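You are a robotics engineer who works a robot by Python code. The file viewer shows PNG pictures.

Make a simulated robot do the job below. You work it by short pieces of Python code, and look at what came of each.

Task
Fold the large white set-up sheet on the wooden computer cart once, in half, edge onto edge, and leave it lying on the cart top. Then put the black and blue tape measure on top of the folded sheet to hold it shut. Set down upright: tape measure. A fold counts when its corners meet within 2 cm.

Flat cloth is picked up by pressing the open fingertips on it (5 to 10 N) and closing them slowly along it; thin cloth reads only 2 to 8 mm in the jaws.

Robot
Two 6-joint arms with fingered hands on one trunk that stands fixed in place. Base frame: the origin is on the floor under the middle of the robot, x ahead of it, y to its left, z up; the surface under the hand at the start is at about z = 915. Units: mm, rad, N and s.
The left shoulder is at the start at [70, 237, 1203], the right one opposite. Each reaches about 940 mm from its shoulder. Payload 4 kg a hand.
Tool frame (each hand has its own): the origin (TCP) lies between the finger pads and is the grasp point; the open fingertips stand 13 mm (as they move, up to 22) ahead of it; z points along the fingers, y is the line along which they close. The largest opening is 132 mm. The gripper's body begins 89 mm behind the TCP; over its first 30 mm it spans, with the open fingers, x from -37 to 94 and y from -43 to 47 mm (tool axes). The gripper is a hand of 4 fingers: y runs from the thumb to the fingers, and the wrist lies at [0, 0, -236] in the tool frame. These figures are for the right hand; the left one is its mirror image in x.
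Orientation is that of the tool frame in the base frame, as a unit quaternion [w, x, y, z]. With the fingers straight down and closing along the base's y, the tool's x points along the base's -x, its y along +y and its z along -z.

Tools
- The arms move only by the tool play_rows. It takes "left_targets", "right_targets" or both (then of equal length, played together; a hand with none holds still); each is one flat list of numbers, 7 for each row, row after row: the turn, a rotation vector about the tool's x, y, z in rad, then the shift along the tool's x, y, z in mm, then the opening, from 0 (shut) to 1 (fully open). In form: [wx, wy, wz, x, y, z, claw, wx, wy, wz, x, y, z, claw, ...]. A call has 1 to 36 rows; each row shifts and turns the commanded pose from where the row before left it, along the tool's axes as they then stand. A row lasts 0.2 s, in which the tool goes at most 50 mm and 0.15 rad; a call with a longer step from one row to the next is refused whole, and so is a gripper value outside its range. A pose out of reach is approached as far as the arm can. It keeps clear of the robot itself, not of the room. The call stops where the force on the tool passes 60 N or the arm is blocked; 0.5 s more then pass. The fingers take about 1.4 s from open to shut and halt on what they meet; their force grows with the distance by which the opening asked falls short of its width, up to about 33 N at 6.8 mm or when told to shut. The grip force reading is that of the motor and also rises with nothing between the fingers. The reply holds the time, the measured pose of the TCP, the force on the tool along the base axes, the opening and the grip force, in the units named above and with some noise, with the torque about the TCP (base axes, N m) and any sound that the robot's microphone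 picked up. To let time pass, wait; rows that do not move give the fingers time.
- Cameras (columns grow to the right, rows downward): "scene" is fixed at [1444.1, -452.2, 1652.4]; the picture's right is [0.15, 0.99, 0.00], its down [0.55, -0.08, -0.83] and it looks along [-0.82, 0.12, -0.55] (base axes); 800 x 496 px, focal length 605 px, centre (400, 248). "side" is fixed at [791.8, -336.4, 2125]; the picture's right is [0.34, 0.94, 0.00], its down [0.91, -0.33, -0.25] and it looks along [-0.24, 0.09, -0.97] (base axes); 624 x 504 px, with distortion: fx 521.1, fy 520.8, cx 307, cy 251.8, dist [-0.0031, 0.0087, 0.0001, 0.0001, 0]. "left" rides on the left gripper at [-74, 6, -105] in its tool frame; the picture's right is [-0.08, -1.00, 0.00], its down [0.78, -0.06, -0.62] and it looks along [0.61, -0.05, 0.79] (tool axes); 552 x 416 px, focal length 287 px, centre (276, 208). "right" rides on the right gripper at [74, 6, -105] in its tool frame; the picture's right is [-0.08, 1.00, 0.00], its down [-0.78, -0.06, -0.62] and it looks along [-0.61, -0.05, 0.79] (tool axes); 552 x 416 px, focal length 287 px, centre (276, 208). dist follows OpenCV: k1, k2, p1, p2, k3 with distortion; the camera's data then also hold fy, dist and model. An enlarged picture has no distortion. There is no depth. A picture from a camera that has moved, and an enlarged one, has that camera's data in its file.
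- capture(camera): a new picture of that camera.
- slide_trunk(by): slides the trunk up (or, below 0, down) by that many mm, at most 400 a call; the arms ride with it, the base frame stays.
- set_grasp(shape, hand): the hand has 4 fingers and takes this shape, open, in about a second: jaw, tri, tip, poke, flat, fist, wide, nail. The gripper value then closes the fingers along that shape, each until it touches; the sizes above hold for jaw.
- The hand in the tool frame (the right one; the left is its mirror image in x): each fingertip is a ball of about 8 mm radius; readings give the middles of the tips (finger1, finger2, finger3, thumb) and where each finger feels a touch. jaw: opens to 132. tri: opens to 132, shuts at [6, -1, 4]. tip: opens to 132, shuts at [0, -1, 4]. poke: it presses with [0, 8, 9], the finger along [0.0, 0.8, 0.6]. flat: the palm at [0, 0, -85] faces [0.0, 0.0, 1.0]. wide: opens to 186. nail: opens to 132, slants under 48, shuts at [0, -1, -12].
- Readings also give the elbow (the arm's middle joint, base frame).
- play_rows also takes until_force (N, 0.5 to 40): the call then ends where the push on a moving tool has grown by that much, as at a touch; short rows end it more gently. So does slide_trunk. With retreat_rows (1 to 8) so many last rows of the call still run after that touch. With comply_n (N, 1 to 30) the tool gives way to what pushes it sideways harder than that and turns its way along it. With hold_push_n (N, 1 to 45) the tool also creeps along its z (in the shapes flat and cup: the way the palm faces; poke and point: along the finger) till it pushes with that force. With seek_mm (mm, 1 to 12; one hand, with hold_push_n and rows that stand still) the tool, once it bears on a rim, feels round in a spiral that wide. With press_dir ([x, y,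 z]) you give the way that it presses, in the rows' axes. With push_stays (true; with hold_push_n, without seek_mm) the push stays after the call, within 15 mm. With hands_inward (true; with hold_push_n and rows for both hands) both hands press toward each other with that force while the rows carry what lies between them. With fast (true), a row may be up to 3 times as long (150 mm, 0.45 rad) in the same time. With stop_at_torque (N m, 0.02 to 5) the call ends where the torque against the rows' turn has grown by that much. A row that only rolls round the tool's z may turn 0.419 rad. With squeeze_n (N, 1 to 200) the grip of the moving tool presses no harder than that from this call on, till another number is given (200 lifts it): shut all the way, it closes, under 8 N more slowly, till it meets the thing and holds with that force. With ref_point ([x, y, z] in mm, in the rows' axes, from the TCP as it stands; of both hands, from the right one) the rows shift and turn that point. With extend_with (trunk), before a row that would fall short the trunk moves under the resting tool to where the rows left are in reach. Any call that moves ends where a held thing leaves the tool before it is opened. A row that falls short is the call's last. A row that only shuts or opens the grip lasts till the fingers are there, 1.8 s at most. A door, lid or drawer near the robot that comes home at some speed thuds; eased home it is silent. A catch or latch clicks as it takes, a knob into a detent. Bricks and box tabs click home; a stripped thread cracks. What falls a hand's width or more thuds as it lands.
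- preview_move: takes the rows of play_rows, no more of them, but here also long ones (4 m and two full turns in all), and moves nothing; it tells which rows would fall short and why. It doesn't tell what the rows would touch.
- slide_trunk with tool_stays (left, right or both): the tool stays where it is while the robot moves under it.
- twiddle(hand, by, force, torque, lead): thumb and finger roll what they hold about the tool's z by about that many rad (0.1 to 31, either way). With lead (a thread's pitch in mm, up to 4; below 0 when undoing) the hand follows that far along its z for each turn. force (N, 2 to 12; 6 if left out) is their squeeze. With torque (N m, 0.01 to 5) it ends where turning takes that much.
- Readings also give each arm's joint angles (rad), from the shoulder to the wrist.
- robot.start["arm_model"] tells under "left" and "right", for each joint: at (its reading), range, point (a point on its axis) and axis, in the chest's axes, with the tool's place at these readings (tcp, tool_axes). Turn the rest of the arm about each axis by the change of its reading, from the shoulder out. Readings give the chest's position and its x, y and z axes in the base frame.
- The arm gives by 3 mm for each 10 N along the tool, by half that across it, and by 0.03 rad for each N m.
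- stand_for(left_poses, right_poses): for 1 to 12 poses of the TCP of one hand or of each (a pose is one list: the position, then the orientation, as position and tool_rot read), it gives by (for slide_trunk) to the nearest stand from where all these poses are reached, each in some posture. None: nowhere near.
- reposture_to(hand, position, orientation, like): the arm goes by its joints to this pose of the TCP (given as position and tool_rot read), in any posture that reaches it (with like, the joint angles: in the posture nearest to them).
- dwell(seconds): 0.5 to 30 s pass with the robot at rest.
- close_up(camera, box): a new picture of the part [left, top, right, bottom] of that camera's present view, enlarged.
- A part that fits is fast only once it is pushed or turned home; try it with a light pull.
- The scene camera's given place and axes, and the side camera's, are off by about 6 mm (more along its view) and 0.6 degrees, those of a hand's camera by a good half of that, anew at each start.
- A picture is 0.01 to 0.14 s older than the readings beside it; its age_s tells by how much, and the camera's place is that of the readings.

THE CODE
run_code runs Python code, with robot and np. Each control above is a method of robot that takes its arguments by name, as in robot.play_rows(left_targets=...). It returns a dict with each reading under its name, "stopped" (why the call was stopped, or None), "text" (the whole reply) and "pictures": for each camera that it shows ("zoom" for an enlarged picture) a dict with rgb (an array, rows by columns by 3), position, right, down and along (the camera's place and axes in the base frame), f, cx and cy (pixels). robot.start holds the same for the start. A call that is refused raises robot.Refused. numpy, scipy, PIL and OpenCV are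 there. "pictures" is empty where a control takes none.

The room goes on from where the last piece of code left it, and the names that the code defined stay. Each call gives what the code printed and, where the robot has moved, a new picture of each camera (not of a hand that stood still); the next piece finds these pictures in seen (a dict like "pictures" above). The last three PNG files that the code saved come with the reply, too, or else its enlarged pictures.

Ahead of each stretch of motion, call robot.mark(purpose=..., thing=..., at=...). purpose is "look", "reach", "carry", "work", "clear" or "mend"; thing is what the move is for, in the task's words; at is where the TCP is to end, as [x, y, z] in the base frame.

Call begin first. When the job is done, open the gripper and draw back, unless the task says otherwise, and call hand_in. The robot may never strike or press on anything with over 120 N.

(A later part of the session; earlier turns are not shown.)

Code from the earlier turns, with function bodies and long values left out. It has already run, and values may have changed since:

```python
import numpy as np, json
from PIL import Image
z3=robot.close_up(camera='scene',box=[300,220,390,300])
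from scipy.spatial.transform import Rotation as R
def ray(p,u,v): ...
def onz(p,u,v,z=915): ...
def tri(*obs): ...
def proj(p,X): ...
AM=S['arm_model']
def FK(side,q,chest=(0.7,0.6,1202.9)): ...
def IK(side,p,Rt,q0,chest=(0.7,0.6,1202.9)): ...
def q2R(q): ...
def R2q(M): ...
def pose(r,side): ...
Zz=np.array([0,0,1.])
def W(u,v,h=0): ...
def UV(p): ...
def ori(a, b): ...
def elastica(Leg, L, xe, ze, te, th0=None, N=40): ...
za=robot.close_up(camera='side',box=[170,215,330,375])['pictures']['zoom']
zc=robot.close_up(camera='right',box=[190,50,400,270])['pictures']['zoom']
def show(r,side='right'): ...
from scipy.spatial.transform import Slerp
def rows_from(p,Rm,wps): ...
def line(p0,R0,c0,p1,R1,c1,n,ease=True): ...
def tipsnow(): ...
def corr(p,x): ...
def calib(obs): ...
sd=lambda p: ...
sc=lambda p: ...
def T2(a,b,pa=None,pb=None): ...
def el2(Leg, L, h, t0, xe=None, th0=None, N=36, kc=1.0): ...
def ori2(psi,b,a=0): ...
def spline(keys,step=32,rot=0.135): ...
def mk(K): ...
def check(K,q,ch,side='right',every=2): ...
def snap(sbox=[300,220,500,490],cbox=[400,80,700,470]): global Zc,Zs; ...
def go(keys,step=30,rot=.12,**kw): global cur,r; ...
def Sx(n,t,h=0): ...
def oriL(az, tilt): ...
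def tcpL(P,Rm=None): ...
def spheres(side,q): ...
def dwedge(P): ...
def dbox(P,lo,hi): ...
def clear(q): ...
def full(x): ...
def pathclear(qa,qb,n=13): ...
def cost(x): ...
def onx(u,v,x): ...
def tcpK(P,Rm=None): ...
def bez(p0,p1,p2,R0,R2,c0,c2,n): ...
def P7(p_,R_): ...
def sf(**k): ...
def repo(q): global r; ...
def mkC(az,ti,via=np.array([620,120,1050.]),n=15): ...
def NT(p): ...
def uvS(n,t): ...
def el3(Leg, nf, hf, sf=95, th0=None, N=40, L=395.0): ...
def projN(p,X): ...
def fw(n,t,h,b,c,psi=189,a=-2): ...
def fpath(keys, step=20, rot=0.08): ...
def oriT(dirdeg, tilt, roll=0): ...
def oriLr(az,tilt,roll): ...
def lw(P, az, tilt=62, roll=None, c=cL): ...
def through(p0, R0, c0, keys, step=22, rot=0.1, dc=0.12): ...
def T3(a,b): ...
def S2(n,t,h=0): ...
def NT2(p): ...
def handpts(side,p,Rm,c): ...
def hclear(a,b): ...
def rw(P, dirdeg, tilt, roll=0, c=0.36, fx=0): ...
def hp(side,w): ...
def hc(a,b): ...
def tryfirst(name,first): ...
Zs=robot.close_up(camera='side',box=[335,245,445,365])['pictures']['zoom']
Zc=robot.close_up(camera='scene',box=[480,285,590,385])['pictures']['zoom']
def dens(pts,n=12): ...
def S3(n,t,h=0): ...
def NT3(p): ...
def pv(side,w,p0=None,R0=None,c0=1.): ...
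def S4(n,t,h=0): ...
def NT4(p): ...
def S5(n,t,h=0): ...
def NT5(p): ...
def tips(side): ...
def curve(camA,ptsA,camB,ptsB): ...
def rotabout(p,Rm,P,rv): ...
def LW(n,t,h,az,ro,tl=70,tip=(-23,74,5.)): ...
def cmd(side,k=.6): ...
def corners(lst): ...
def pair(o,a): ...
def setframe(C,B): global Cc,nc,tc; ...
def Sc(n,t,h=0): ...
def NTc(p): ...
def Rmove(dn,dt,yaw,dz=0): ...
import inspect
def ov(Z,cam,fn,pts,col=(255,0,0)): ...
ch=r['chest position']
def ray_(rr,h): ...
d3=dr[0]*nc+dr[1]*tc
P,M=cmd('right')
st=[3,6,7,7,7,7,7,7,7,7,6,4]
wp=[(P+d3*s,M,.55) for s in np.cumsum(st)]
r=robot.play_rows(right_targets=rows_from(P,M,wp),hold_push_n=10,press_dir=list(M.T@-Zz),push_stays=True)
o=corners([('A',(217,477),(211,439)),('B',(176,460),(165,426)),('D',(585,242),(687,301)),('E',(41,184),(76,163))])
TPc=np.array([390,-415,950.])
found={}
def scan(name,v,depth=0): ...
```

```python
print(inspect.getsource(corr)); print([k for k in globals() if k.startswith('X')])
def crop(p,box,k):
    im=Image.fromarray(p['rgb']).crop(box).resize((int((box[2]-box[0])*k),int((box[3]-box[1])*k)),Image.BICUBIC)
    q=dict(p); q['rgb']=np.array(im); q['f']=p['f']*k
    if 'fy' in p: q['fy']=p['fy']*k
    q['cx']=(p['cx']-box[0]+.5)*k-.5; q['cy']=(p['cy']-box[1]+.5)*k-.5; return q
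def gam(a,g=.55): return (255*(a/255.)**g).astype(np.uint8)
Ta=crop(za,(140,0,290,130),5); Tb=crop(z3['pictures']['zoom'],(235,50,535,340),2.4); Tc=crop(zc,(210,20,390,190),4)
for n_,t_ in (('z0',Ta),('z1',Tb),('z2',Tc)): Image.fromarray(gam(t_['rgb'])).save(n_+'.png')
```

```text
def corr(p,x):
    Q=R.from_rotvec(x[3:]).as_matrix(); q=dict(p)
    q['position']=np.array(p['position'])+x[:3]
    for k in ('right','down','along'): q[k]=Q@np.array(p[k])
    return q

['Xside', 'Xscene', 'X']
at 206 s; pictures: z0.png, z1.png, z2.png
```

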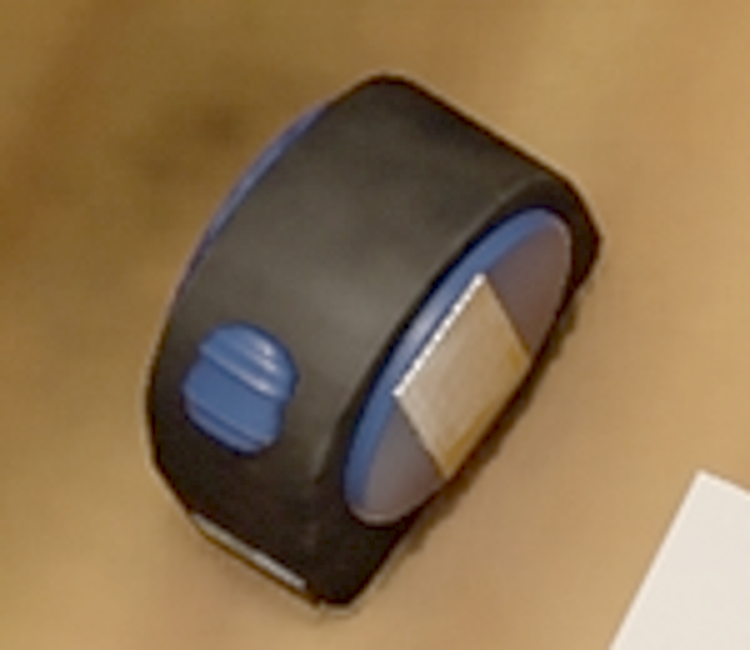

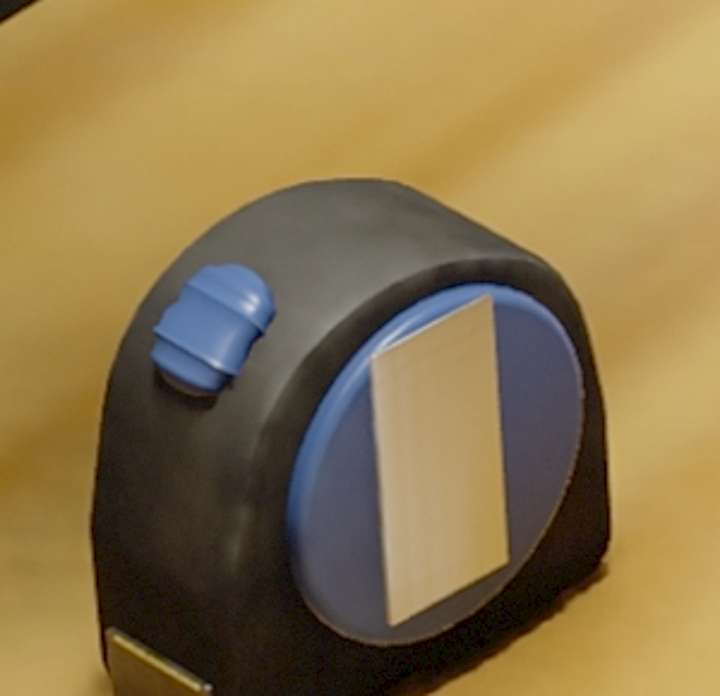

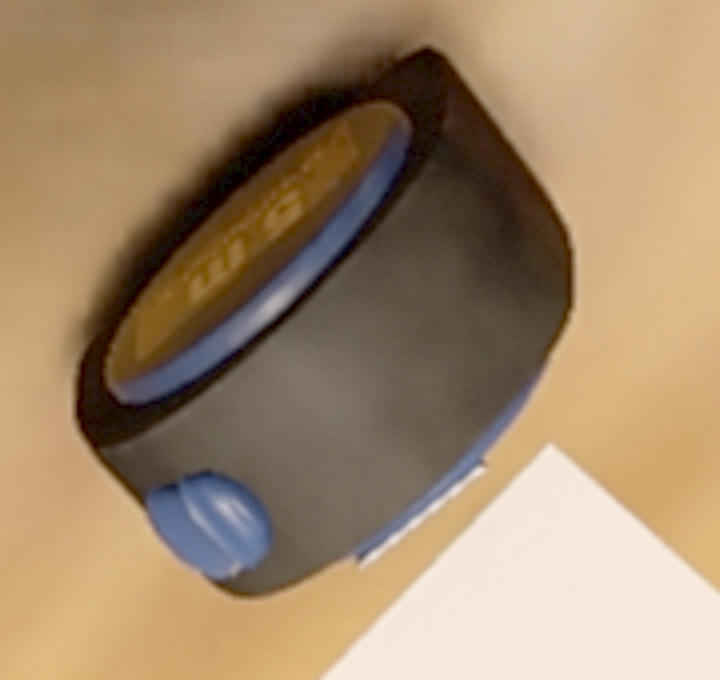

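```python
ca,cb=sd(Ta),sc(Tb)
pts={}
for nm,a,b,c in [('clipTF',(396,395),(371,357),(361,566)),('clipTB',(483,274),(492,294),(486,468)),('clipBF',(449,479),(391,626),None),('clipBB',(530,362),(510,562),None),('hookL',(193,514),(110,630),None),('hookR',(305,586),(211,689),None),('button',(240,372),(214,325),(212,520))]:
    x,e=tri((ca,*a),(cb,*b)); pts[nm]=x; print(nm,np.round(x,1),np.round(UV(x),1),np.round(e,1), None if c is None else np.round(proj(Tc,x)-c))
dl=pts['clipTF']-pts['clipTB']+pts['clipBF']-pts['clipBB']; print('long az',np.degrees(np.arctan2(dl[1],dl[0])))
dh=pts['hookR']-pts['hookL']; print('hook az',np.degrees(np.arctan2(dh[1],dh[0])))
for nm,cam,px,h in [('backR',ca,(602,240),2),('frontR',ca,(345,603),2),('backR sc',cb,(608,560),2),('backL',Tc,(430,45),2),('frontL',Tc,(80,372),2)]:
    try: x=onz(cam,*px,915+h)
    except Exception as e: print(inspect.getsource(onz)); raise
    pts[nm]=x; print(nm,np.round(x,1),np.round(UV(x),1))
```

```text
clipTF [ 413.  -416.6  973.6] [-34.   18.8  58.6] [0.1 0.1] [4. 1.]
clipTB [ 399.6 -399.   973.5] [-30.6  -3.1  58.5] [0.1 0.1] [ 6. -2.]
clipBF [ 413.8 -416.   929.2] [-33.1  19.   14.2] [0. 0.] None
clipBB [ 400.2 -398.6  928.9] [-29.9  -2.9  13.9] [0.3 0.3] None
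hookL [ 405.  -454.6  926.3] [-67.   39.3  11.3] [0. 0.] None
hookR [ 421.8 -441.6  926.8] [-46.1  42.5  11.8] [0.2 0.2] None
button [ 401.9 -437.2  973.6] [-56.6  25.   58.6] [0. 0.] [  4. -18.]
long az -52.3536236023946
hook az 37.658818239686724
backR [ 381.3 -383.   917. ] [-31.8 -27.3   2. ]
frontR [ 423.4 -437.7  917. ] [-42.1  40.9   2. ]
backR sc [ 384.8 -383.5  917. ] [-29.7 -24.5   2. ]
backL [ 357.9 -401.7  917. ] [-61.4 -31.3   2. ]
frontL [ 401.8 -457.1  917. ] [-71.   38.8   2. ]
at 206 s; pictures: none, as the robot has not moved
```

```python
def az(d): return np.array([np.cos(np.radians(d)),np.sin(np.radians(d)),0])
TC=np.array([391.4,-419.6,915.]); Laz=-52.35
def tapeR(laz,phi=0):
    # tape axes (L,T,Z); phi>0 tips it toward +T
    L_=az(laz); T_=az(laz+90); M=np.c_[L_,T_,Zz]
    return R.from_rotvec(-L_*np.radians(phi)).as_matrix()@M
def grasp(a,sy,l0=0,hl=8.3):
    # hand in tape frame: lean a toward +L, fingers on the sy*T side, lowest fingertip centre hl above the base
    z=np.array([np.sin(np.radians(a)),0,-np.cos(np.radians(a))]); y=np.array([0,sy,0.]); G=np.c_[np.cross(y,z),y,z]
    mid=np.array([l0,0.7+sy*1.0,hl+23*abs(np.sin(np.radians(a)))])
    return mid-5*z,G
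def hand(base,Rt,g): return base+Rt@g[0],Rt@g[1]
def bestIK(p,M,qs):
    o=[IK('right',p,M,q,ch) for q in qs]; return min(o,key=lambda k:k[1])
qn=np.array(r['right_joint angles'])
seeds=[qn,np.array([0,.6,0,2,-2,1,-2.5]),np.array([0,.6,0,2,-2,1,2.5]),np.array([0,.6,0,2,-2,1,1.])]
for a in (-35,-25,20,30,40):
  for sy in (1,-1):
    g=grasp(a,sy); q,e=bestIK(*hand(TC,tapeR(Laz),g),seeds)
    print('a',a,'sy',sy,'pick',round(e,1),np.round(q,2))
    if e<1:
      for lean_az in (40,60,80,100):
        laz=lean_az if a>0 else lean_az+180
        q2,e2=bestIK(*hand(Sc(-38,185,2),tapeR(laz),g),seeds)
        print('      place',lean_az,round(e2,1),np.round(q2,2))
```

```text
a -35 sy 1 pick 0.5 [ 0.15  0.72  0.    1.42 -1.95  2.01  2.5 ]
      place 40 0.0 [ 0.47  0.18  0.    1.27 -2.56  1.3  -2.34]
      place 60 0.0 [ 0.61  0.22  0.    1.04 -2.4   1.41 -2.75]
      place 80 10.9 [ 0.93  0.21  0.    0.45 -2.38  1.47  3.  ]
      place 100 14.2 [ 1.09  0.19  0.    0.18 -2.49  1.48  2.68]
a -35 sy -1 pick 0.1 [ 0.15  0.72  0.    1.42 -1.95  2.01 -0.64]
      place 40 0.0 [ 0.46  0.18  0.    1.28 -2.56  1.3   0.8 ]
      place 60 0.0 [ 0.6   0.21  0.    1.06 -2.4   1.42  0.4 ]
      place 80 0.0 [ 0.81  0.21  0.    0.69 -2.38  1.52 -0.02]
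      place 100 13.1 [ 1.09  0.19  0.    0.18 -2.49  1.48 -0.46]
a -25 sy 1 pick 0.0 [ 0.06  0.76  0.    1.6  -2.02  1.9   2.58]
      place 40 0.0 [ 0.56  0.13  0.    1.19 -2.74  1.43 -2.31]
      place 60 0.0 [ 0.66  0.16  0.    1.02 -2.62  1.49 -2.69]
      place 80 13.0 [ 0.76  0.15  0.    0.85 -2.62  1.56 -3.  ]
      place 100 2.5 [ 1.11  0.14  0.    0.18 -2.66  1.44  2.74]
a -25 sy -1 pick 0.0 [ 0.05  0.76  0.    1.6  -2.01  1.89 -0.57]
      place 40 0.0 [ 0.55  0.13  0.    1.2  -2.74  1.43  0.83]
      place 60 0.0 [ 0.65  0.15  0.    1.03 -2.63  1.5   0.45]
      place 80 0.0 [ 0.8   0.16  0.    0.77 -2.6   1.55  0.06]
      place 100 1.4 [ 1.11  0.14  0.    0.18 -2.66  1.45 -0.4 ]
a 20 sy 1 pick 0.1 [-0.28  0.63  0.    2.15 -2.86  1.64  2.77]
      place 40 0.0 [ 0.6   0.1   0.    1.15 -2.83  1.49  0.84]
      place 60 0.0 [ 0.68  0.12  0.    1.01 -2.73  1.53  0.47]
      place 80 0.0 [ 0.8   0.13  0.    0.8  -2.7   1.57  0.09]
      place 100 0.0 [ 0.98  0.12  0.    0.46 -2.74  1.55 -0.31]
a 20 sy -1 pick 0.0 [-0.29  0.64  0.    2.15  0.29 -1.63  2.78]
      place 40 0.0 [ 0.61  0.1   0.    1.14 -2.83  1.49 -2.3 ]
      place 60 0.0 [ 0.69  0.12  0.    0.99 -2.73  1.53 -2.67]
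      place 80 8.6 [ 0.78  0.12  0.    0.84 -2.72  1.57 -3.  ]
      place 100 0.0 [ 1.    0.12  0.    0.42 -2.74  1.53  2.83]
a 30 sy 1 pick 0.0 [-0.34  0.49  0.    2.2  -0.02 -1.58 -0.43]
      place 40 0.0 [ 0.51  0.15  0.    1.25 -2.65  1.37  0.82]
      place 60 0.0 [ 0.62  0.19  0.    1.06 -2.52  1.46  0.43]
      place 80 0.0 [ 0.79  0.19  0.    0.75 -2.49  1.54  0.03]
      place 100 6.2 [ 1.1   0.17  0.    0.18 -2.57  1.47 -0.44]
a 30 sy -1 pick 0.0 [-0.35  0.5   0.    2.2  -0.01 -1.58  2.72]
      place 40 0.0 [ 0.51  0.15  0.    1.25 -2.65  1.37 -2.32]
      place 60 0.0 [ 0.63  0.19  0.    1.04 -2.52  1.46 -2.71]
      place 80 16.8 [ 0.74  0.18  0.    0.88 -2.51  1.55 -3.  ]
      place 100 7.3 [ 1.1   0.16  0.    0.18 -2.57  1.46  2.71]
a 40 sy 1 pick 0.0 [-0.4   0.33  0.    2.21 -0.31 -1.45 -0.48]
      place 40 0.0 [ 0.42  0.2   0.    1.31 -2.47  1.23  0.77]
      place 60 0.0 [ 0.57  0.24  0.    1.06 -2.29  1.37  0.36]
      place 80 0.0 [ 0.81  0.23  0.    0.65 -2.28  1.5  -0.07]
      place 100 18.9 [ 1.08  0.21  0.    0.18 -2.41  1.5  -0.49]
a 40 sy -1 pick 0.0 [-0.41  0.34  0.    2.21 -0.3  -1.45  2.66]
      place 40 0.0 [ 0.43  0.21  0.    1.3  -2.46  1.23 -2.37]
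      place 60 0.0 [ 0.58  0.24  0.    1.05 -2.29  1.37 -2.78]
      place 80 5.4 [ 0.88  0.23  0.    0.52 -2.28  1.48  3.  ]
      place 100 20.0 [ 1.08  0.21  0.    0.18 -2.41  1.5   2.65]
at 206 s; pictures: none, as the robot has not moved
```

```python
gT=grasp(-25,-1); Rt0=tapeR(Laz)
Pg,Mg=hand(TC,Rt0,gT)
def tapeclear(w,base=TC,Rt=Rt0):
    a=hp('right',w); loc=(a[0]-base)@Rt
    d=np.maximum(np.abs(loc-np.array([0,.7,37]))-np.array([38,19,37]),0)
    return round(float((np.linalg.norm(d,axis=1)-a[1]).min()),1)
P,M=cmd('right')
sl=Slerp([0,1],R.from_matrix([M,Mg]))
pre=Pg-80*Mg[:,2]
keys=[(P+np.array([-6,-4,40]),sl(.12).as_matrix(),.55),(np.array([P[0]-45,P[1]-35,1035]),sl(.55).as_matrix(),.55),(Pg-112*Mg[:,2]+np.array([8,6,0]),sl(.96).as_matrix(),.55),(pre,Mg,.55)]
wp=through(P,M,.55,keys,step=26,rot=.12)
q=qn.copy()
for w in wp:
    q,e=IK('right',w[0],w[1],q,ch); print(np.round(w[0]),round(e,1),np.round(q,2),tapeclear(w))
print([tapeclear((Pg-s*Mg[:,2],Mg,.55)) for s in (60,40,20,0)])
rows=rows_from(P,M,wp); print(robot.preview_move(right_targets=rows)['text'][:200])
```

```text
[ 543. -337.  960.] 0.0 [ 0.05  0.63  0.    1.74 -2.13  1.31 -0.69] 63.0
[ 538. -340.  985.] 0.0 [ 0.09  0.66  0.    1.78 -2.1   1.41 -0.62] 60.8
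[ 529. -346. 1007.] 0.0 [ 0.15  0.68  0.    1.78 -2.08  1.56 -0.56] 60.4
[ 513. -359. 1027.] 0.0 [ 0.2   0.71  0.    1.77 -2.03  1.71 -0.5 ] 53.3
[ 496. -374. 1035.] 0.0 [ 0.24  0.73  0.    1.74 -2.    1.83 -0.47] 42.4
[ 480. -395. 1037.] 0.0 [ 0.24  0.78  0.    1.71 -1.95  1.87 -0.48] 30.7
[ 463. -420. 1038.] 0.0 [ 0.23  0.84  0.    1.66 -1.9   1.91 -0.49] 28.1
[ 446. -442. 1039.] 0.0 [ 0.22  0.88  0.    1.62 -1.87  1.96 -0.51] 32.8
[ 431. -453. 1039.] 1.0 [ 0.22  0.89  0.    1.6  -1.85  2.01 -0.51] 37.8
[ 418. -451. 1022.] 0.0 [ 0.18  0.88  0.    1.6  -1.87  2.   -0.51] 27.2
[ 413. -448. 1010.] 0.0 [ 0.16  0.87  0.    1.6  -1.89  1.99 -0.52] 20.6
[15.3, 15.3, 15.3, 9.3]
every row is in reach
right fingertips at the last pose, as now bent (base frame): [[388.0, -493.0, 995.0], [376.0, -476.0, 1005.0], [363.0, -460.0, 1015.0], [448.0, -421.0, 1006.0]]
at 206 s; pictures: scene, side
```

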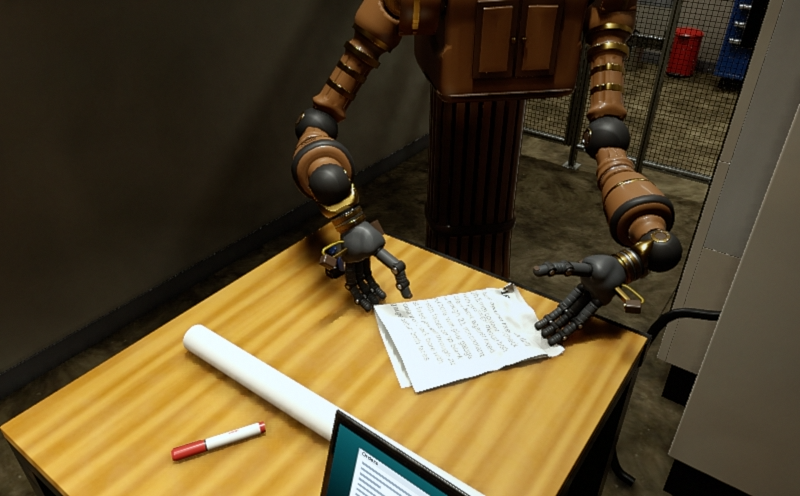

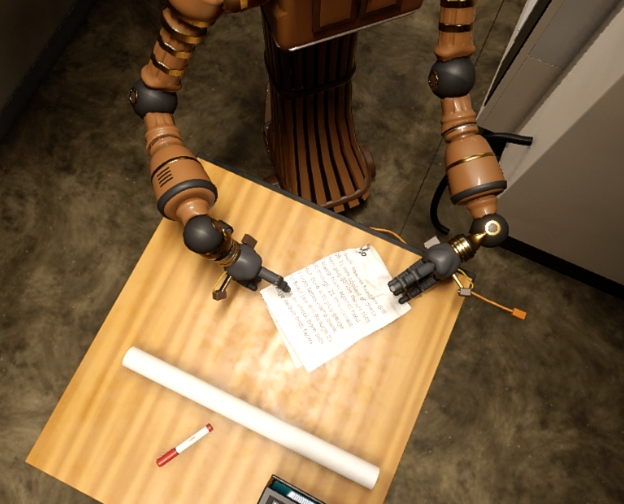

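```python
cam=sc(seen['scene']); w1=onz(cam,20,425,0); w2=onz(cam,290,243,0); print('wall',np.round(w1),np.round(w2))
dw=(w2-w1)/np.linalg.norm(w2-w1); nw=np.cross(Zz,dw)
keys=[(P+np.array([-6,-4,40]),sl(.10).as_matrix(),.55),(np.array([P[0]-48,P[1]-35,1032]),sl(.45).as_matrix(),.55),(Pg-104*Mg[:,2]+np.array([6,8,4]),sl(.85).as_matrix(),.55),(Pg-68*Mg[:,2],Mg,.55)]
wp=through(P,M,.55,keys,step=26,rot=.12)
q=qn.copy(); ok=True
for w in wp:
    q,e=IK('right',w[0],w[1],q,ch); J=FK('right',q,ch)[2]
    dwall=min(abs((np.array(x)-w1)@nw) for x in J)
    print(np.round(w[0]),round(e,1),np.round(q[[1,5]],2),tapeclear(w),round(dwall)); ok&=(e<.5 and tapeclear(w)>12 and dwall>120)
rows=rows_from(P,M,wp); o=robot.preview_move(right_targets=rows); print(o['text'][:60])
if ok and 'every row is in reach' in o['text']:
    robot.mark(purpose='reach',thing='tape measure',at=[float(x) for x in Pg])
    r=robot.play_rows(right_targets=rows); print(r['stopped'],'short' in r['text']); show(r,'right')
```

```text
wall [ -145. -1537.     0.] [-1180.  -621.     0.]
[ 543. -337.  961.] 0.0 [0.63 1.31] 62.9 986
[ 538. -340.  985.] 0.0 [0.67 1.39] 60.6 983
[ 528. -347. 1007.] 0.0 [0.7  1.52] 58.0 984
[ 510. -360. 1025.] 0.0 [0.76 1.62] 49.1 976
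[ 492. -375. 1032.] 0.0 [0.8  1.71] 36.1 969
[ 474. -396. 1034.] 0.0 [0.86 1.74] 24.1 954
[ 455. -421. 1035.] 0.0 [0.93 1.77] 22.3 938
[ 437. -441. 1036.] 0.0 [0.97 1.81] 26.1 929
[ 424. -448. 1035.] 0.0 [0.97 1.88] 31.4 931
[ 413. -447. 1012.] 0.0 [0.9  1.95] 20.5 945
[ 410. -444.  999.] 0.0 [0.86 1.97] 16.1 953
every row is in reach
right fingertips at the last pose, as 
None False
t 208.7 stopped None uvh [-57.16  37.91  83.8 ] z [-0.26  0.34 -0.9 ] F [-0.2, 0.7, -0.4] T [0.02, 0.02, -0.01] gap 73.8 grip 0.0
  q [0.141, 0.864, 0.0, 1.592, -1.89, 1.972, -0.534] tips [[22.6, 44.6, 5.1], [0.3, 45.1, 5.3], [-22.5, 45.0, 4.8], [0.4, -46.3, 4.0]] chest [-3.7, -0.2, 1406.1]
at 209 s; pictures: scene, right, side
```

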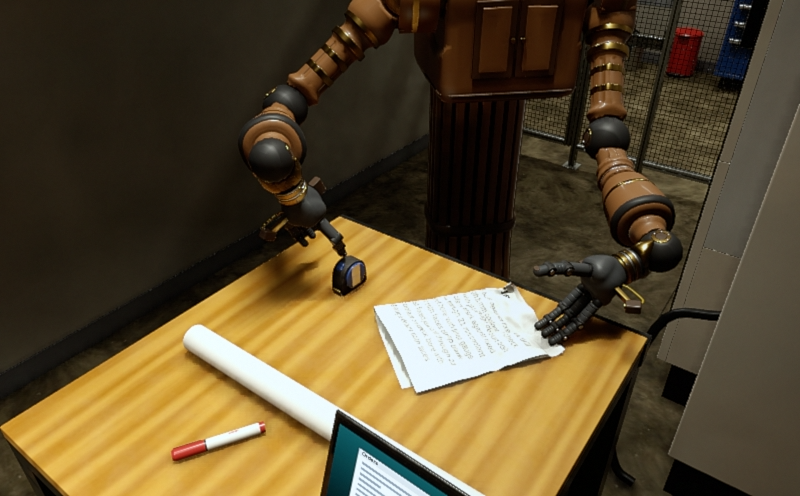

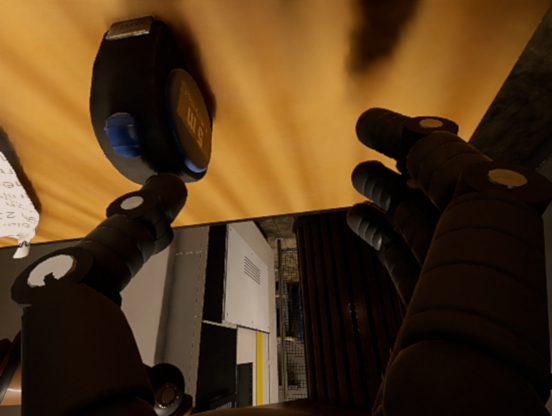

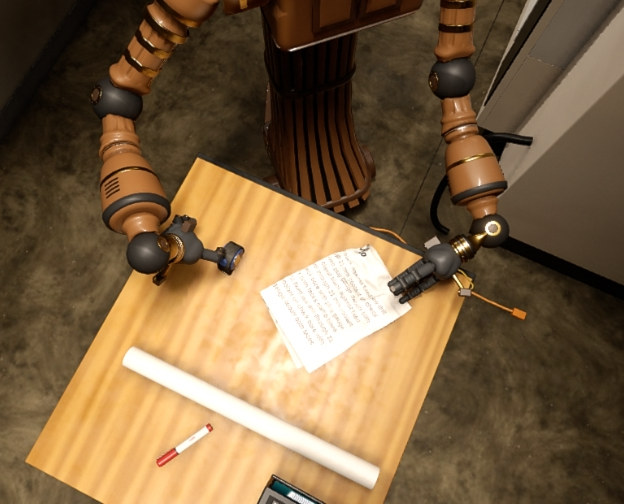

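```python
print(r['text'])
snap([195,225,270,290],[315,245,385,305])
Hr=seen['right']
print(proj(sd(seen['side']),TC+[0,0,36]),proj(sc(seen['scene']),TC+[0,0,36]),proj(Hr,TC+[0,0,36]))
Image.fromarray(gam(Zs['rgb'])).save('z2.png'); Image.fromarray(gam(Zc['rgb'])).save('z0.png')
Zh=robot.close_up(camera='right',box=[30,0,290,200])['pictures']['zoom']; Image.fromarray(gam(Zh['rgb'])).save('z1.png')
```

```text
t: 208.7
left_position: [662.4, -81.2, 996.6]
left_tool_rot: [0.062, -0.076, 0.784, -0.613]
left_wrist_force: [-0.2, 1.2, 23.3]
left_still pressing with: 24
left_wrist_torque: [0.19, 0.3, -0.08]
left_finger_gap: 131.6
left_grip_force: 0.1
left_shape: jaw
left_fingertips: [[-23.0, 74.0, 4.8], [0.1, 74.0, 5.5], [23.2, 74.0, 5.8], [0.0, -75.8, 3.3]]
left_joint angles: [0.564, -0.154, 0.0, 0.881, -1.92, 1.258, -1.62]
left_elbow: [286.0, 183.8, 1123.6]
right_position: [410.8, -446.5, 998.8]
right_tool_rot: [-0.098, 0.876, -0.43, -0.195]
right_wrist_force: [-0.2, 0.7, -0.4]
right_wrist_torque: [0.02, 0.02, -0.01]
right_finger_gap: 73.8
right_grip_force: 0.0
right_shape: jaw
right_fingertips: [[22.6, 44.6, 5.1], [0.3, 45.1, 5.3], [-22.5, 45.0, 4.8], [0.4, -46.3, 4.0]]
right_joint angles: [0.141, 0.864, 0.0, 1.592, -1.89, 1.972, -0.534]
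right_elbow: [134.9, -508.3, 1179.2]
right joints allow a turn about the tool's z of: [3.491, -2.443]
trunk travel left (down, up): [-889.0, 51.0]
chest position: [-3.7, -0.2, 1406.1]
chest axes: [[1.0, 0.0, 0.0023], [0.0, 1.0, -0.0002], [-0.0023, 0.0002, 1.0]]
[218.01 234.8 ] [341.59 255.48] [275.18 154.66]
at 209 s; pictures: z2.png, z0.png, z1.png
```

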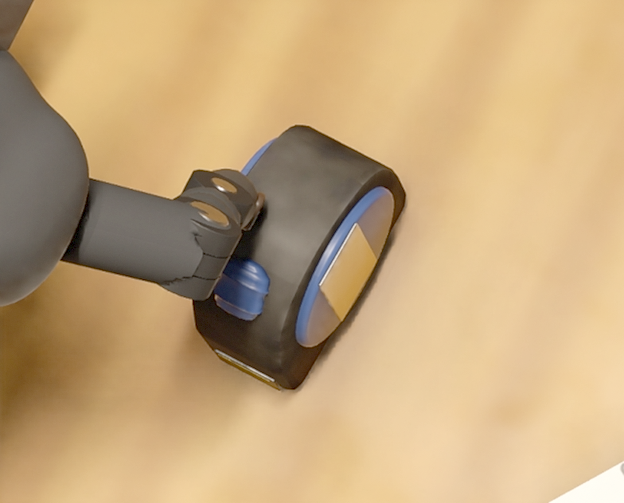

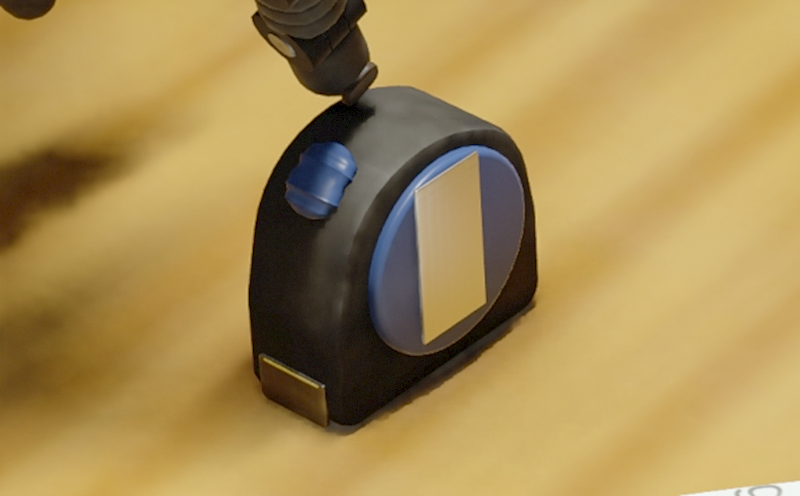

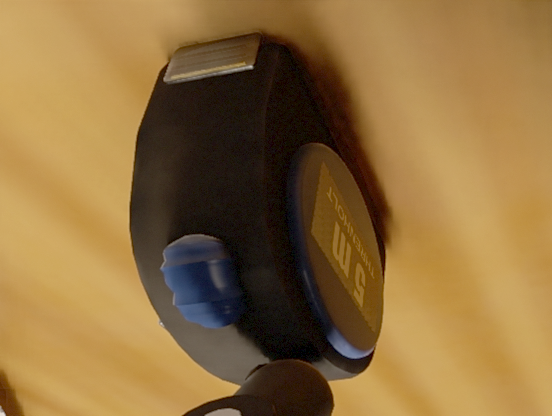

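```python
pts={}
for nm,a,b,c in [('clipTF',(320,286),(415,190),None),('clipTB',(356,222),(477,152),None),('clipBF',(342,320),(424,344),None),('clipBB',(377,258),(486,301),None),('hookL',(215,351),(260,354),(254,68)),('hookR',(274,381),(326,388),(164,81)),('button',(242,289),(321,180),(200,281))]:
    x,e=T3(a,b); pts[nm]=x; print(nm,np.round(x,1),np.round(e,1), None if c is None else np.round(proj(Zh,x)-c))
dl=pts['clipTF']-pts['clipTB']+pts['clipBF']-pts['clipBB']; la=np.degrees(np.arctan2(dl[1],dl[0])); print('long az',la)
dh=pts['hookR']-pts['hookL']; print('hook az',np.degrees(np.arctan2(dh[1],dh[0])))
cc=np.mean([pts[k] for k in ('clipTF','clipTB','clipBF','clipBB')],0); hk=(pts['hookL']+pts['hookR'])/2
print(cc-19.4*az(la+90), hk-36.4*az(la))
P,M=pose(r,'right'); print('thumb',P+M@np.array(r['right_fingertips'][3]))
for nm,px in (('hookL',(254,68)),('hookR',(164,81))): print(nm,np.round(onz(Zh,*px,926.5),1))
```

```text
clipTF [ 473.1 -403.9  974.6] [0.1 0.1] None
clipTB [ 457.8 -388.   973.4] [0. 0.] None
clipBF [ 473.  -403.5  929.1] [0.2 0.2] None
clipBB [ 458.1 -387.3  929.4] [0.1 0.1] None
hookL [ 468.7 -442.9  927.3] [0.1 0.1] [30.  5.]
hookR [ 483.6 -428.5  926.7] [0.3 0.3] [38.  8.]
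button [ 466.4 -425.7  975. ] [0. 0.] [41.  4.]
long az -46.80485547612028
hook az 44.09267796162109
[ 451.36 -408.96  951.6 ] [ 451.23 -409.17  926.98]
thumb [ 446.65 -417.14  995.2 ]
hookL [ 474.6 -439.8  926.5]
hookR [ 491.1 -425.8  926.5]
at 209 s; pictures: none, as the robot has not moved
```

```python
from PIL import ImageDraw
snap([150,205,260,295],[270,205,385,305])
Zh=robot.capture(camera='right')['pictures']['right']
P,M=pose(r,'right'); tp=[P+M@np.array(v) for v in r['right_fingertips']]
for nm,Z,cam in (('z2',Zs,sd(Zs)),('z0',Zc,sc(Zc)),('z1',crop(Zh,(90,0,480,290),2),None)):
    cam=cam or Z
    im=Image.fromarray(gam(Z['rgb'])); d=ImageDraw.Draw(im)
    for x in tp:
        u=proj(cam,x); rr=8*cam['f']/((x-np.array(cam['position']))@np.array(cam['along'])); d.ellipse([u[0]-rr,u[1]-rr,u[0]+rr,u[1]+rr],outline=(0,255,0))
    for x in pts.values():
        u=proj(cam,x); d.ellipse([u[0]-2,u[1]-2,u[0]+2,u[1]+2],fill=(255,0,0))
    im.save(nm+'.png')
```

```text
at 209 s; pictures: z2.png, z0.png, z1.png
```

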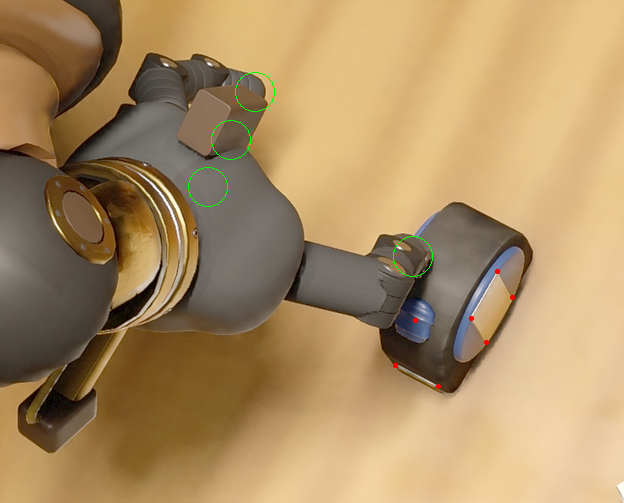

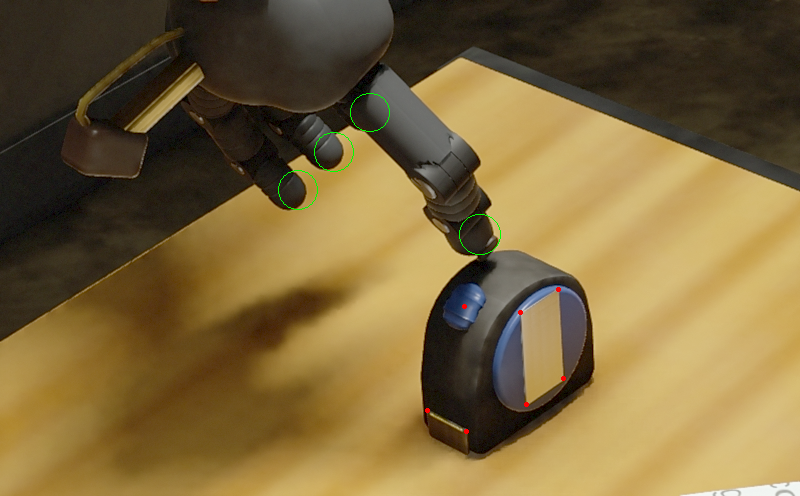

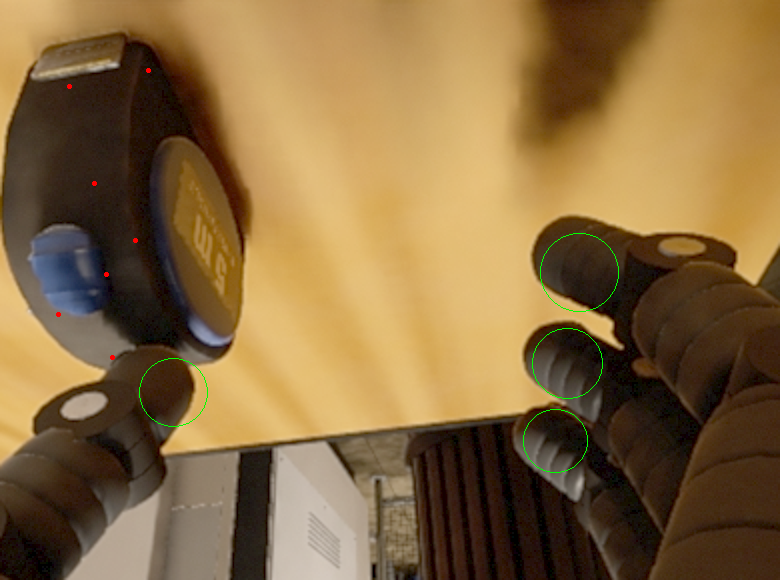

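```python
TC=np.array([453.,-406.5,915.]); Laz=-46.5; Rt0=tapeR(Laz)
Pg,Mg=hand(TC,Rt0,gT)
P,M=pose(r,'right'); sl=Slerp([0,1],R.from_matrix([M,Mg]))
keys=[(P+np.array([10,4,15]),sl(.25).as_matrix(),.55),(Pg-74*Mg[:,2]+np.array([-12,-6,6]),sl(.9).as_matrix(),.55),(Pg-52*Mg[:,2],Mg,.55),(Pg-14*Mg[:,2],Mg,.55)]
wp=through(P,M,.55,keys,step=18,rot=.12)
q=np.array(r['right_joint angles']); ok=True
for w in wp:
    q,e=IK('right',w[0],w[1],q,ch)
    print(np.round(w[0]),round(e,1),np.round(q[[1,5]],2),tapeclear(w,TC,Rt0)); ok&=(e<.5)
rows=rows_from(P,M,wp); o=robot.preview_move(right_targets=rows); print(o['text'][:60])
```

```text
[ 414. -445. 1006.] 0.0 [0.85 2.  ] 2.9
[ 425. -442. 1014.] 5.1 [0.84 2.01] 10.3
[ 444. -440. 1013.] 12.9 [0.8  2.01] 9.5
[ 461. -438. 1011.] 19.3 [0.77 2.01] 10.7
[ 467. -433. 1004.] 20.7 [0.73 2.01] 10.7
[ 469. -425.  986.] 18.6 [0.68 2.01] 14.8
[ 468. -419.  972.] 15.3 [0.65 2.01] 14.1
[ 462. -414.  956.] 11.0 [0.62 2.01] 14.9
[ 458. -413.  950.] 8.9 [0.61 2.01] 15.3
right hand would fall short: row 2, 3, 4 (row 2: joint 5 at
at 209 s; pictures: scene, side
```

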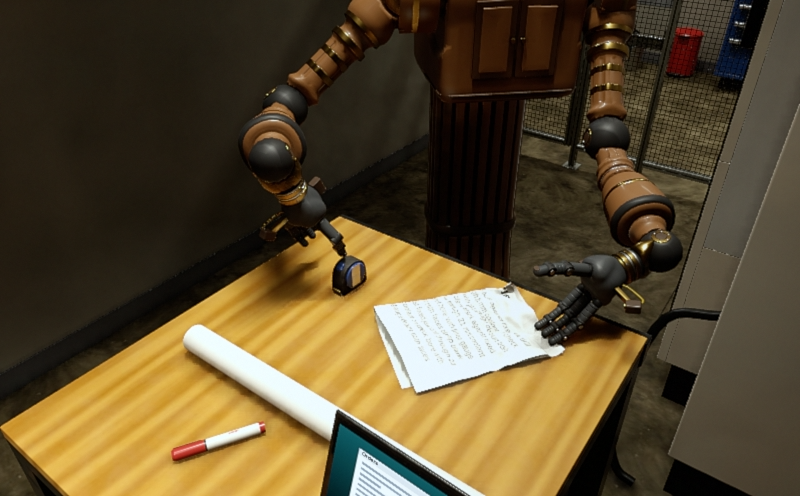

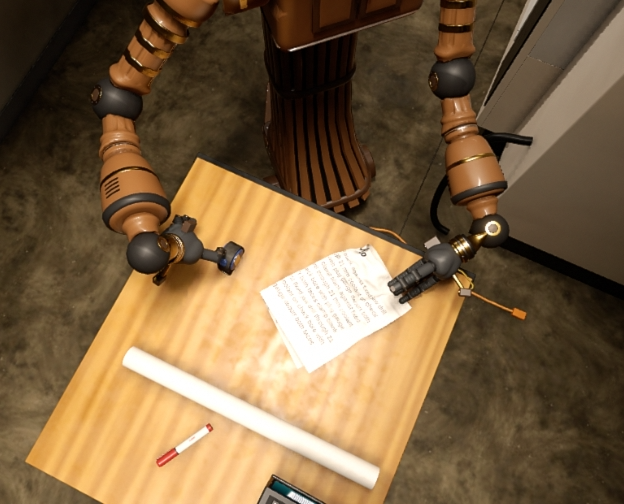

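```python
qn=np.array(r['right_joint angles'])
for a in (-22,-20,-18,-16,-14):
    g=grasp(a,-1); q,e=IK('right',*hand(TC,Rt0,g),qn,ch); print('a',a,'pick',round(e,1),np.round(q,2))
    for (n_,t_) in ((-40,190),(-40,215)):
      for lean_az in (55,70,85):
        o=[]
        for phi in (0,-12):
            q2,e2=IK('right',*hand(Sc(n_,t_,2),tapeR(lean_az+180,phi),g),np.array([.7,.15,0,1,-2.6,1.5,.3]),ch); o.append((round(float(e2),1),np.round(q2[[1,3,4,5]],2).tolist()))
        print('      place',t_,lean_az,o)
```

```text
a -22 pick 0.5 [ 0.27  0.58  0.    1.45 -2.29  2.01 -0.74]
      place 190 55 [(0.0, [0.14, 1.06, -2.7, 1.51]), (0.0, [0.1, 1.29, -2.84, 1.41])]
      place 190 70 [(0.0, [0.15, 0.91, -2.66, 1.54]), (0.0, [0.14, 1.2, -2.71, 1.45])]
      place 190 85 [(0.0, [0.15, 0.71, -2.66, 1.57]), (0.0, [0.16, 1.07, -2.63, 1.5])]
      place 215 55 [(0.0, [0.18, 1.0, -2.67, 1.49]), (0.0, [0.15, 1.25, -2.79, 1.4])]
      place 215 70 [(0.0, [0.19, 0.84, -2.63, 1.53]), (0.0, [0.18, 1.15, -2.67, 1.43])]
      place 215 85 [(0.0, [0.18, 0.61, -2.64, 1.54]), (0.0, [0.2, 1.01, -2.59, 1.48])]
a -20 pick 0.0 [ 0.25  0.58  0.    1.49 -2.31  1.99 -0.73]
      place 190 55 [(0.0, [0.13, 1.04, -2.74, 1.52]), (2.9, [0.09, 1.27, -2.86, 1.42])]
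      place 190 70 [(0.0, [0.14, 0.9, -2.7, 1.55]), (0.0, [0.12, 1.2, -2.76, 1.46])]
      place 190 85 [(0.0, [0.14, 0.72, -2.7, 1.57]), (0.0, [0.15, 1.08, -2.67, 1.5])]
      place 215 55 [(0.0, [0.17, 0.99, -2.71, 1.51]), (0.0, [0.13, 1.24, -2.84, 1.41])]
      place 215 70 [(0.0, [0.17, 0.84, -2.68, 1.53]), (0.0, [0.17, 1.15, -2.72, 1.44])]
      place 215 85 [(0.0, [0.17, 0.63, -2.69, 1.54]), (0.0, [0.19, 1.03, -2.64, 1.49])]
a -18 pick 0.0 [ 0.23  0.58  0.    1.52 -2.32  1.97 -0.72]
      place 190 55 [(0.0, [0.11, 1.02, -2.78, 1.53]), (8.7, [0.1, 1.25, -2.86, 1.44])]
      place 190 70 [(0.0, [0.12, 0.9, -2.75, 1.56]), (0.0, [0.11, 1.19, -2.81, 1.47])]
      place 190 85 [(0.0, [0.12, 0.73, -2.75, 1.58]), (0.0, [0.14, 1.09, -2.72, 1.51])]
      place 215 55 [(0.0, [0.15, 0.97, -2.75, 1.52]), (2.6, [0.13, 1.22, -2.86, 1.43])]
      place 215 70 [(0.0, [0.16, 0.83, -2.72, 1.54]), (0.0, [0.15, 1.15, -2.77, 1.46])]
      place 215 85 [(0.0, [0.16, 0.64, -2.73, 1.55]), (0.0, [0.18, 1.04, -2.68, 1.49])]
a -16 pick 0.0 [ 0.21  0.58  0.    1.56 -2.34  1.96 -0.71]
      place 190 55 [(0.0, [0.1, 1.0, -2.83, 1.55]), (14.6, [0.1, 1.23, -2.86, 1.45])]
      place 190 70 [(0.0, [0.11, 0.89, -2.79, 1.57]), (0.0, [0.09, 1.19, -2.86, 1.48])]
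      place 190 85 [(0.0, [0.11, 0.74, -2.79, 1.58]), (0.0, [0.12, 1.1, -2.77, 1.51])]
      place 215 55 [(0.0, [0.14, 0.95, -2.79, 1.53]), (8.6, [0.13, 1.2, -2.86, 1.44])]
      place 215 70 [(0.0, [0.15, 0.82, -2.77, 1.55]), (0.0, [0.14, 1.15, -2.82, 1.47])]
      place 215 85 [(0.0, [0.15, 0.66, -2.77, 1.55]), (0.0, [0.16, 1.05, -2.73, 1.5])]
a -14 pick 0.0 [ 0.19  0.59  0.    1.59 -2.36  1.94 -0.69]
      place 190 55 [(0.7, [0.09, 0.98, -2.86, 1.56]), (20.5, [0.1, 1.22, -2.86, 1.46])]
      place 190 70 [(0.0, [0.1, 0.88, -2.84, 1.57]), (6.0, [0.09, 1.18, -2.86, 1.49])]
      place 190 85 [(0.0, [0.1, 0.75, -2.83, 1.58]), (0.0, [0.11, 1.1, -2.82, 1.51])]
      place 215 55 [(0.0, [0.13, 0.93, -2.84, 1.54]), (14.6, [0.13, 1.19, -2.86, 1.45])]
      place 215 70 [(0.0, [0.14, 0.81, -2.81, 1.55]), (0.3, [0.12, 1.14, -2.86, 1.48])]
      place 215 85 [(0.0, [0.13, 0.67, -2.81, 1.56]), (0.0, [0.15, 1.06, -2.78, 1.5])]
at 209 s; pictures: none, as the robot has not moved
```

```python
gT=grasp(-18,-1); Pg,Mg=hand(TC,Rt0,gT)
def Mlean(a): return Rt0@grasp(a,-1)[1]
P,M=pose(r,'right')
k1=Slerp([0,1],R.from_matrix([M,Mlean(-10)]))(.4).as_matrix()
keys=[(P+np.array([7,6,14]),k1,.55),(TC+Rt0@np.array([16,-12,96]),Mlean(-9),.55),(TC+Rt0@np.array([11,-.3,70]),Mlean(-11),.55),(Pg-12*Mg[:,2],Mg,.55)]
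wp=through(P,M,.55,keys,step=18,rot=.12)
q=np.array(r['right_joint angles']); ok=True
for w in wp:
    q,e=IK('right',w[0],w[1],q,ch)
    print(np.round(w[0]),round(e,1),np.round(q[[1,5]],2),tapeclear(w,TC,Rt0)); ok&=(e<.5 and tapeclear(w,TC,Rt0)>1)
rows=rows_from(P,M,wp); o=robot.preview_move(right_targets=rows); print(o['text'][:160])
if ok and 'every row is in reach' in o['text']:
    robot.mark(purpose='reach',thing='tape measure',at=[float(x) for x in Pg])
    r=robot.play_rows(right_targets=rows); print(r['stopped'],'short' in r['text']); show(r,'right')
```

```text
[ 413. -444. 1007.] 0.0 [0.87 1.97] 3.7
[ 425. -437. 1013.] 0.0 [0.84 1.97] 9.1
[ 446. -431. 1012.] 0.0 [0.77 2.  ] 8.7
[ 457. -424. 1009.] 0.4 [0.72 2.01] 12.6
[ 460. -416.  991.] 0.0 [0.66 2.01] 14.2
[ 460. -413.  973.] 0.0 [0.63 2.  ] 15.1
[ 458. -411.  954.] 0.0 [0.6 2. ] 15.2
[ 456. -411.  947.] 0.0 [0.6  1.99] 15.3
every row is in reach
right fingertips at the last pose, as now bent (base frame): [[437.0, -456.0, 935.0], [422.0, -441.0, 942.0], [406.0, -425.0, 949.0], [488
None False
t 211.0 stopped None uvh [-2.44 45.43 30.8 ] z [-0.21  0.22 -0.95] F [0.4, 0.1, -0.4] T [0.04, 0.01, -0.02] gap 73.8 grip 0.1
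  q [0.23, 0.602, 0.0, 1.541, -2.304, 1.991, -0.709] tips [[22.6, 44.6, 5.1], [0.3, 45.1, 5.3], [-22.5, 45.0, 4.8], [0.4, -46.3, 4.0]] chest [-3.6, -0.2, 1406.1]
at 211 s; pictures: scene, right, side
```

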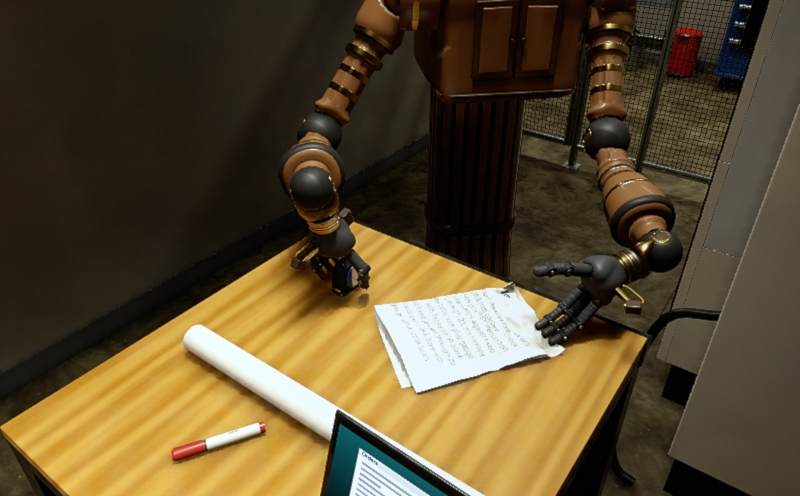

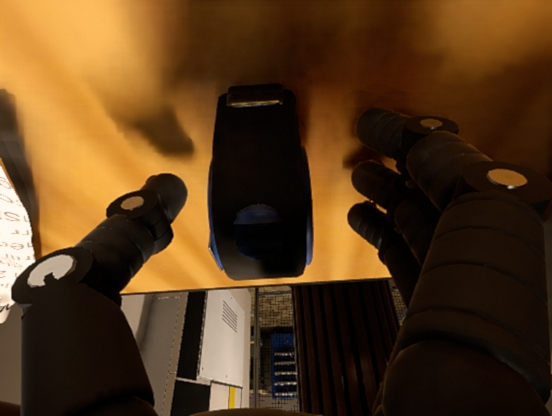

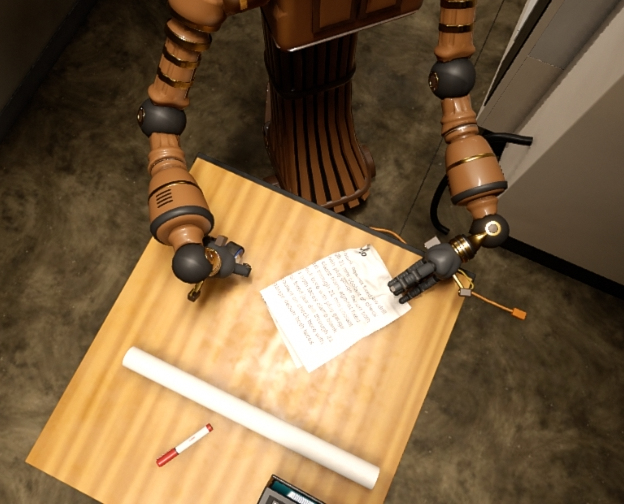

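```python
Hr=seen['right']; P,M=pose(r,'right')
for px in ((255,103.5),(261,108)):
    x=onz(Hr,*px,926.7); print(np.round((x-TC)@Rt0,1))
print([np.round((P+M@np.array(v)-TC)@Rt0,1) for v in r['right_fingertips']], np.round(Rt0.T@M,3))
snap([200,230,270,290],[300,235,385,305])
Image.fromarray(gam(Zs['rgb'])).save('z2.png'); Image.fromarray(gam(Zc['rgb'])).save('z0.png')
Zh=robot.close_up(camera='right',box=[130,60,430,300])['pictures']['zoom']; Image.fromarray(gam(Zh['rgb'],.45)).save('z1.png')
```

```text
[39.2  2.5 11.7]
[36.9  0.4 11.7]
[array([ 25.2, -47.6,  19.1]), array([  3.9, -48.2,  25.7]), array([-17.7, -48.3,  33.1]), array([ 3.7, 43.2, 26.8])] [[ 0.95  0.01 -0.3 ]
 [ 0.01 -1.   -0.  ]
 [-0.3   0.   -0.95]]
at 211 s; pictures: z2.png, z0.png, z1.png
```

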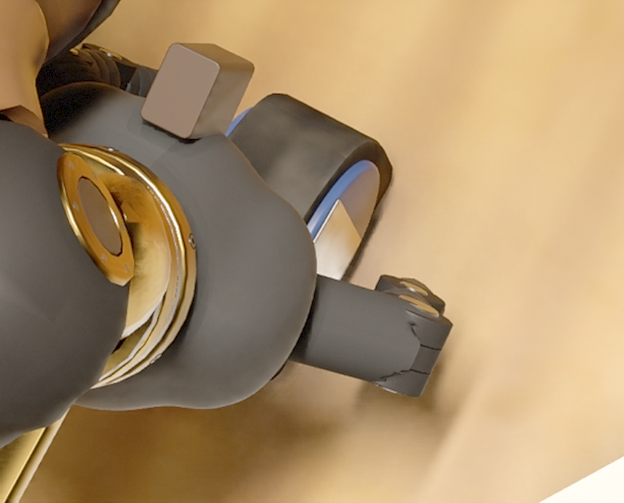

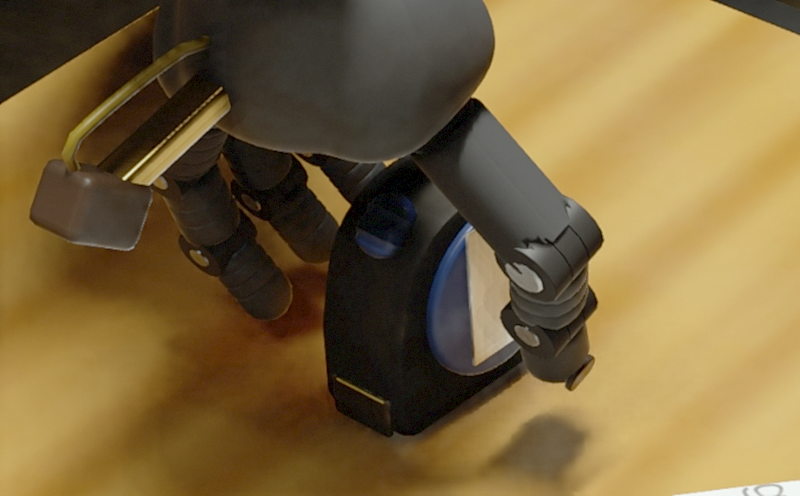

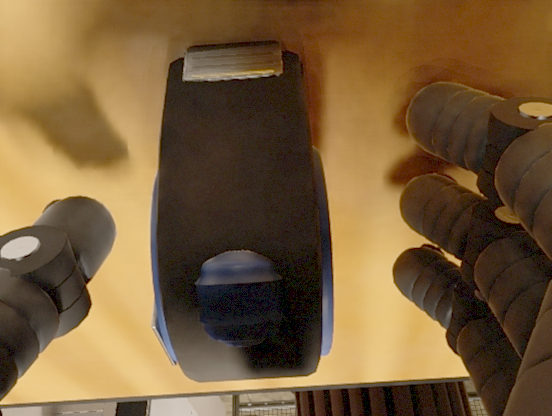

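```python
P,M=pose(r,'right')
tgt=P+Rt0@np.array([-3.5,3.4,-8.0])
wp=[(P+(tgt-P)*.5,M,.49),(tgt,M,.43)]+[(tgt-Zz*k,M,.43) for k in (1,2,3,4,5,6)]
robot.mark(purpose='reach',thing='tape measure',at=[float(x) for x in tgt-3*Zz])
r=robot.play_rows(right_targets=rows_from(P,M,wp),until_force=1.5)
P,M=pose(r,'right'); print(r['stopped'],r['right_wrist_force'],r['right_finger_gap'],[np.round((P+M@np.array(v)-TC)@Rt0,1) for v in r['right_fingertips']]); print([l for l in r['text'].split('\n') if 'touch' in l])
```

```text
stopped in row 6 (right hand): the force on the tool changed by as much as was asked; the commanded pose now lies on the row's line, as far along as the tool got [-0.3, 0.0, 1.0] 56.2 [array([ 22.2, -32.7,   9.5]), array([ -0.2, -32.2,  17.2]), array([-22.4, -32.7,  24. ]), array([-0.9, 41.4, 18.9])]
['right_touch: [[27.5, 36.3, 13.5], -, -, -]']
at 213 s; pictures: scene, right, side
```

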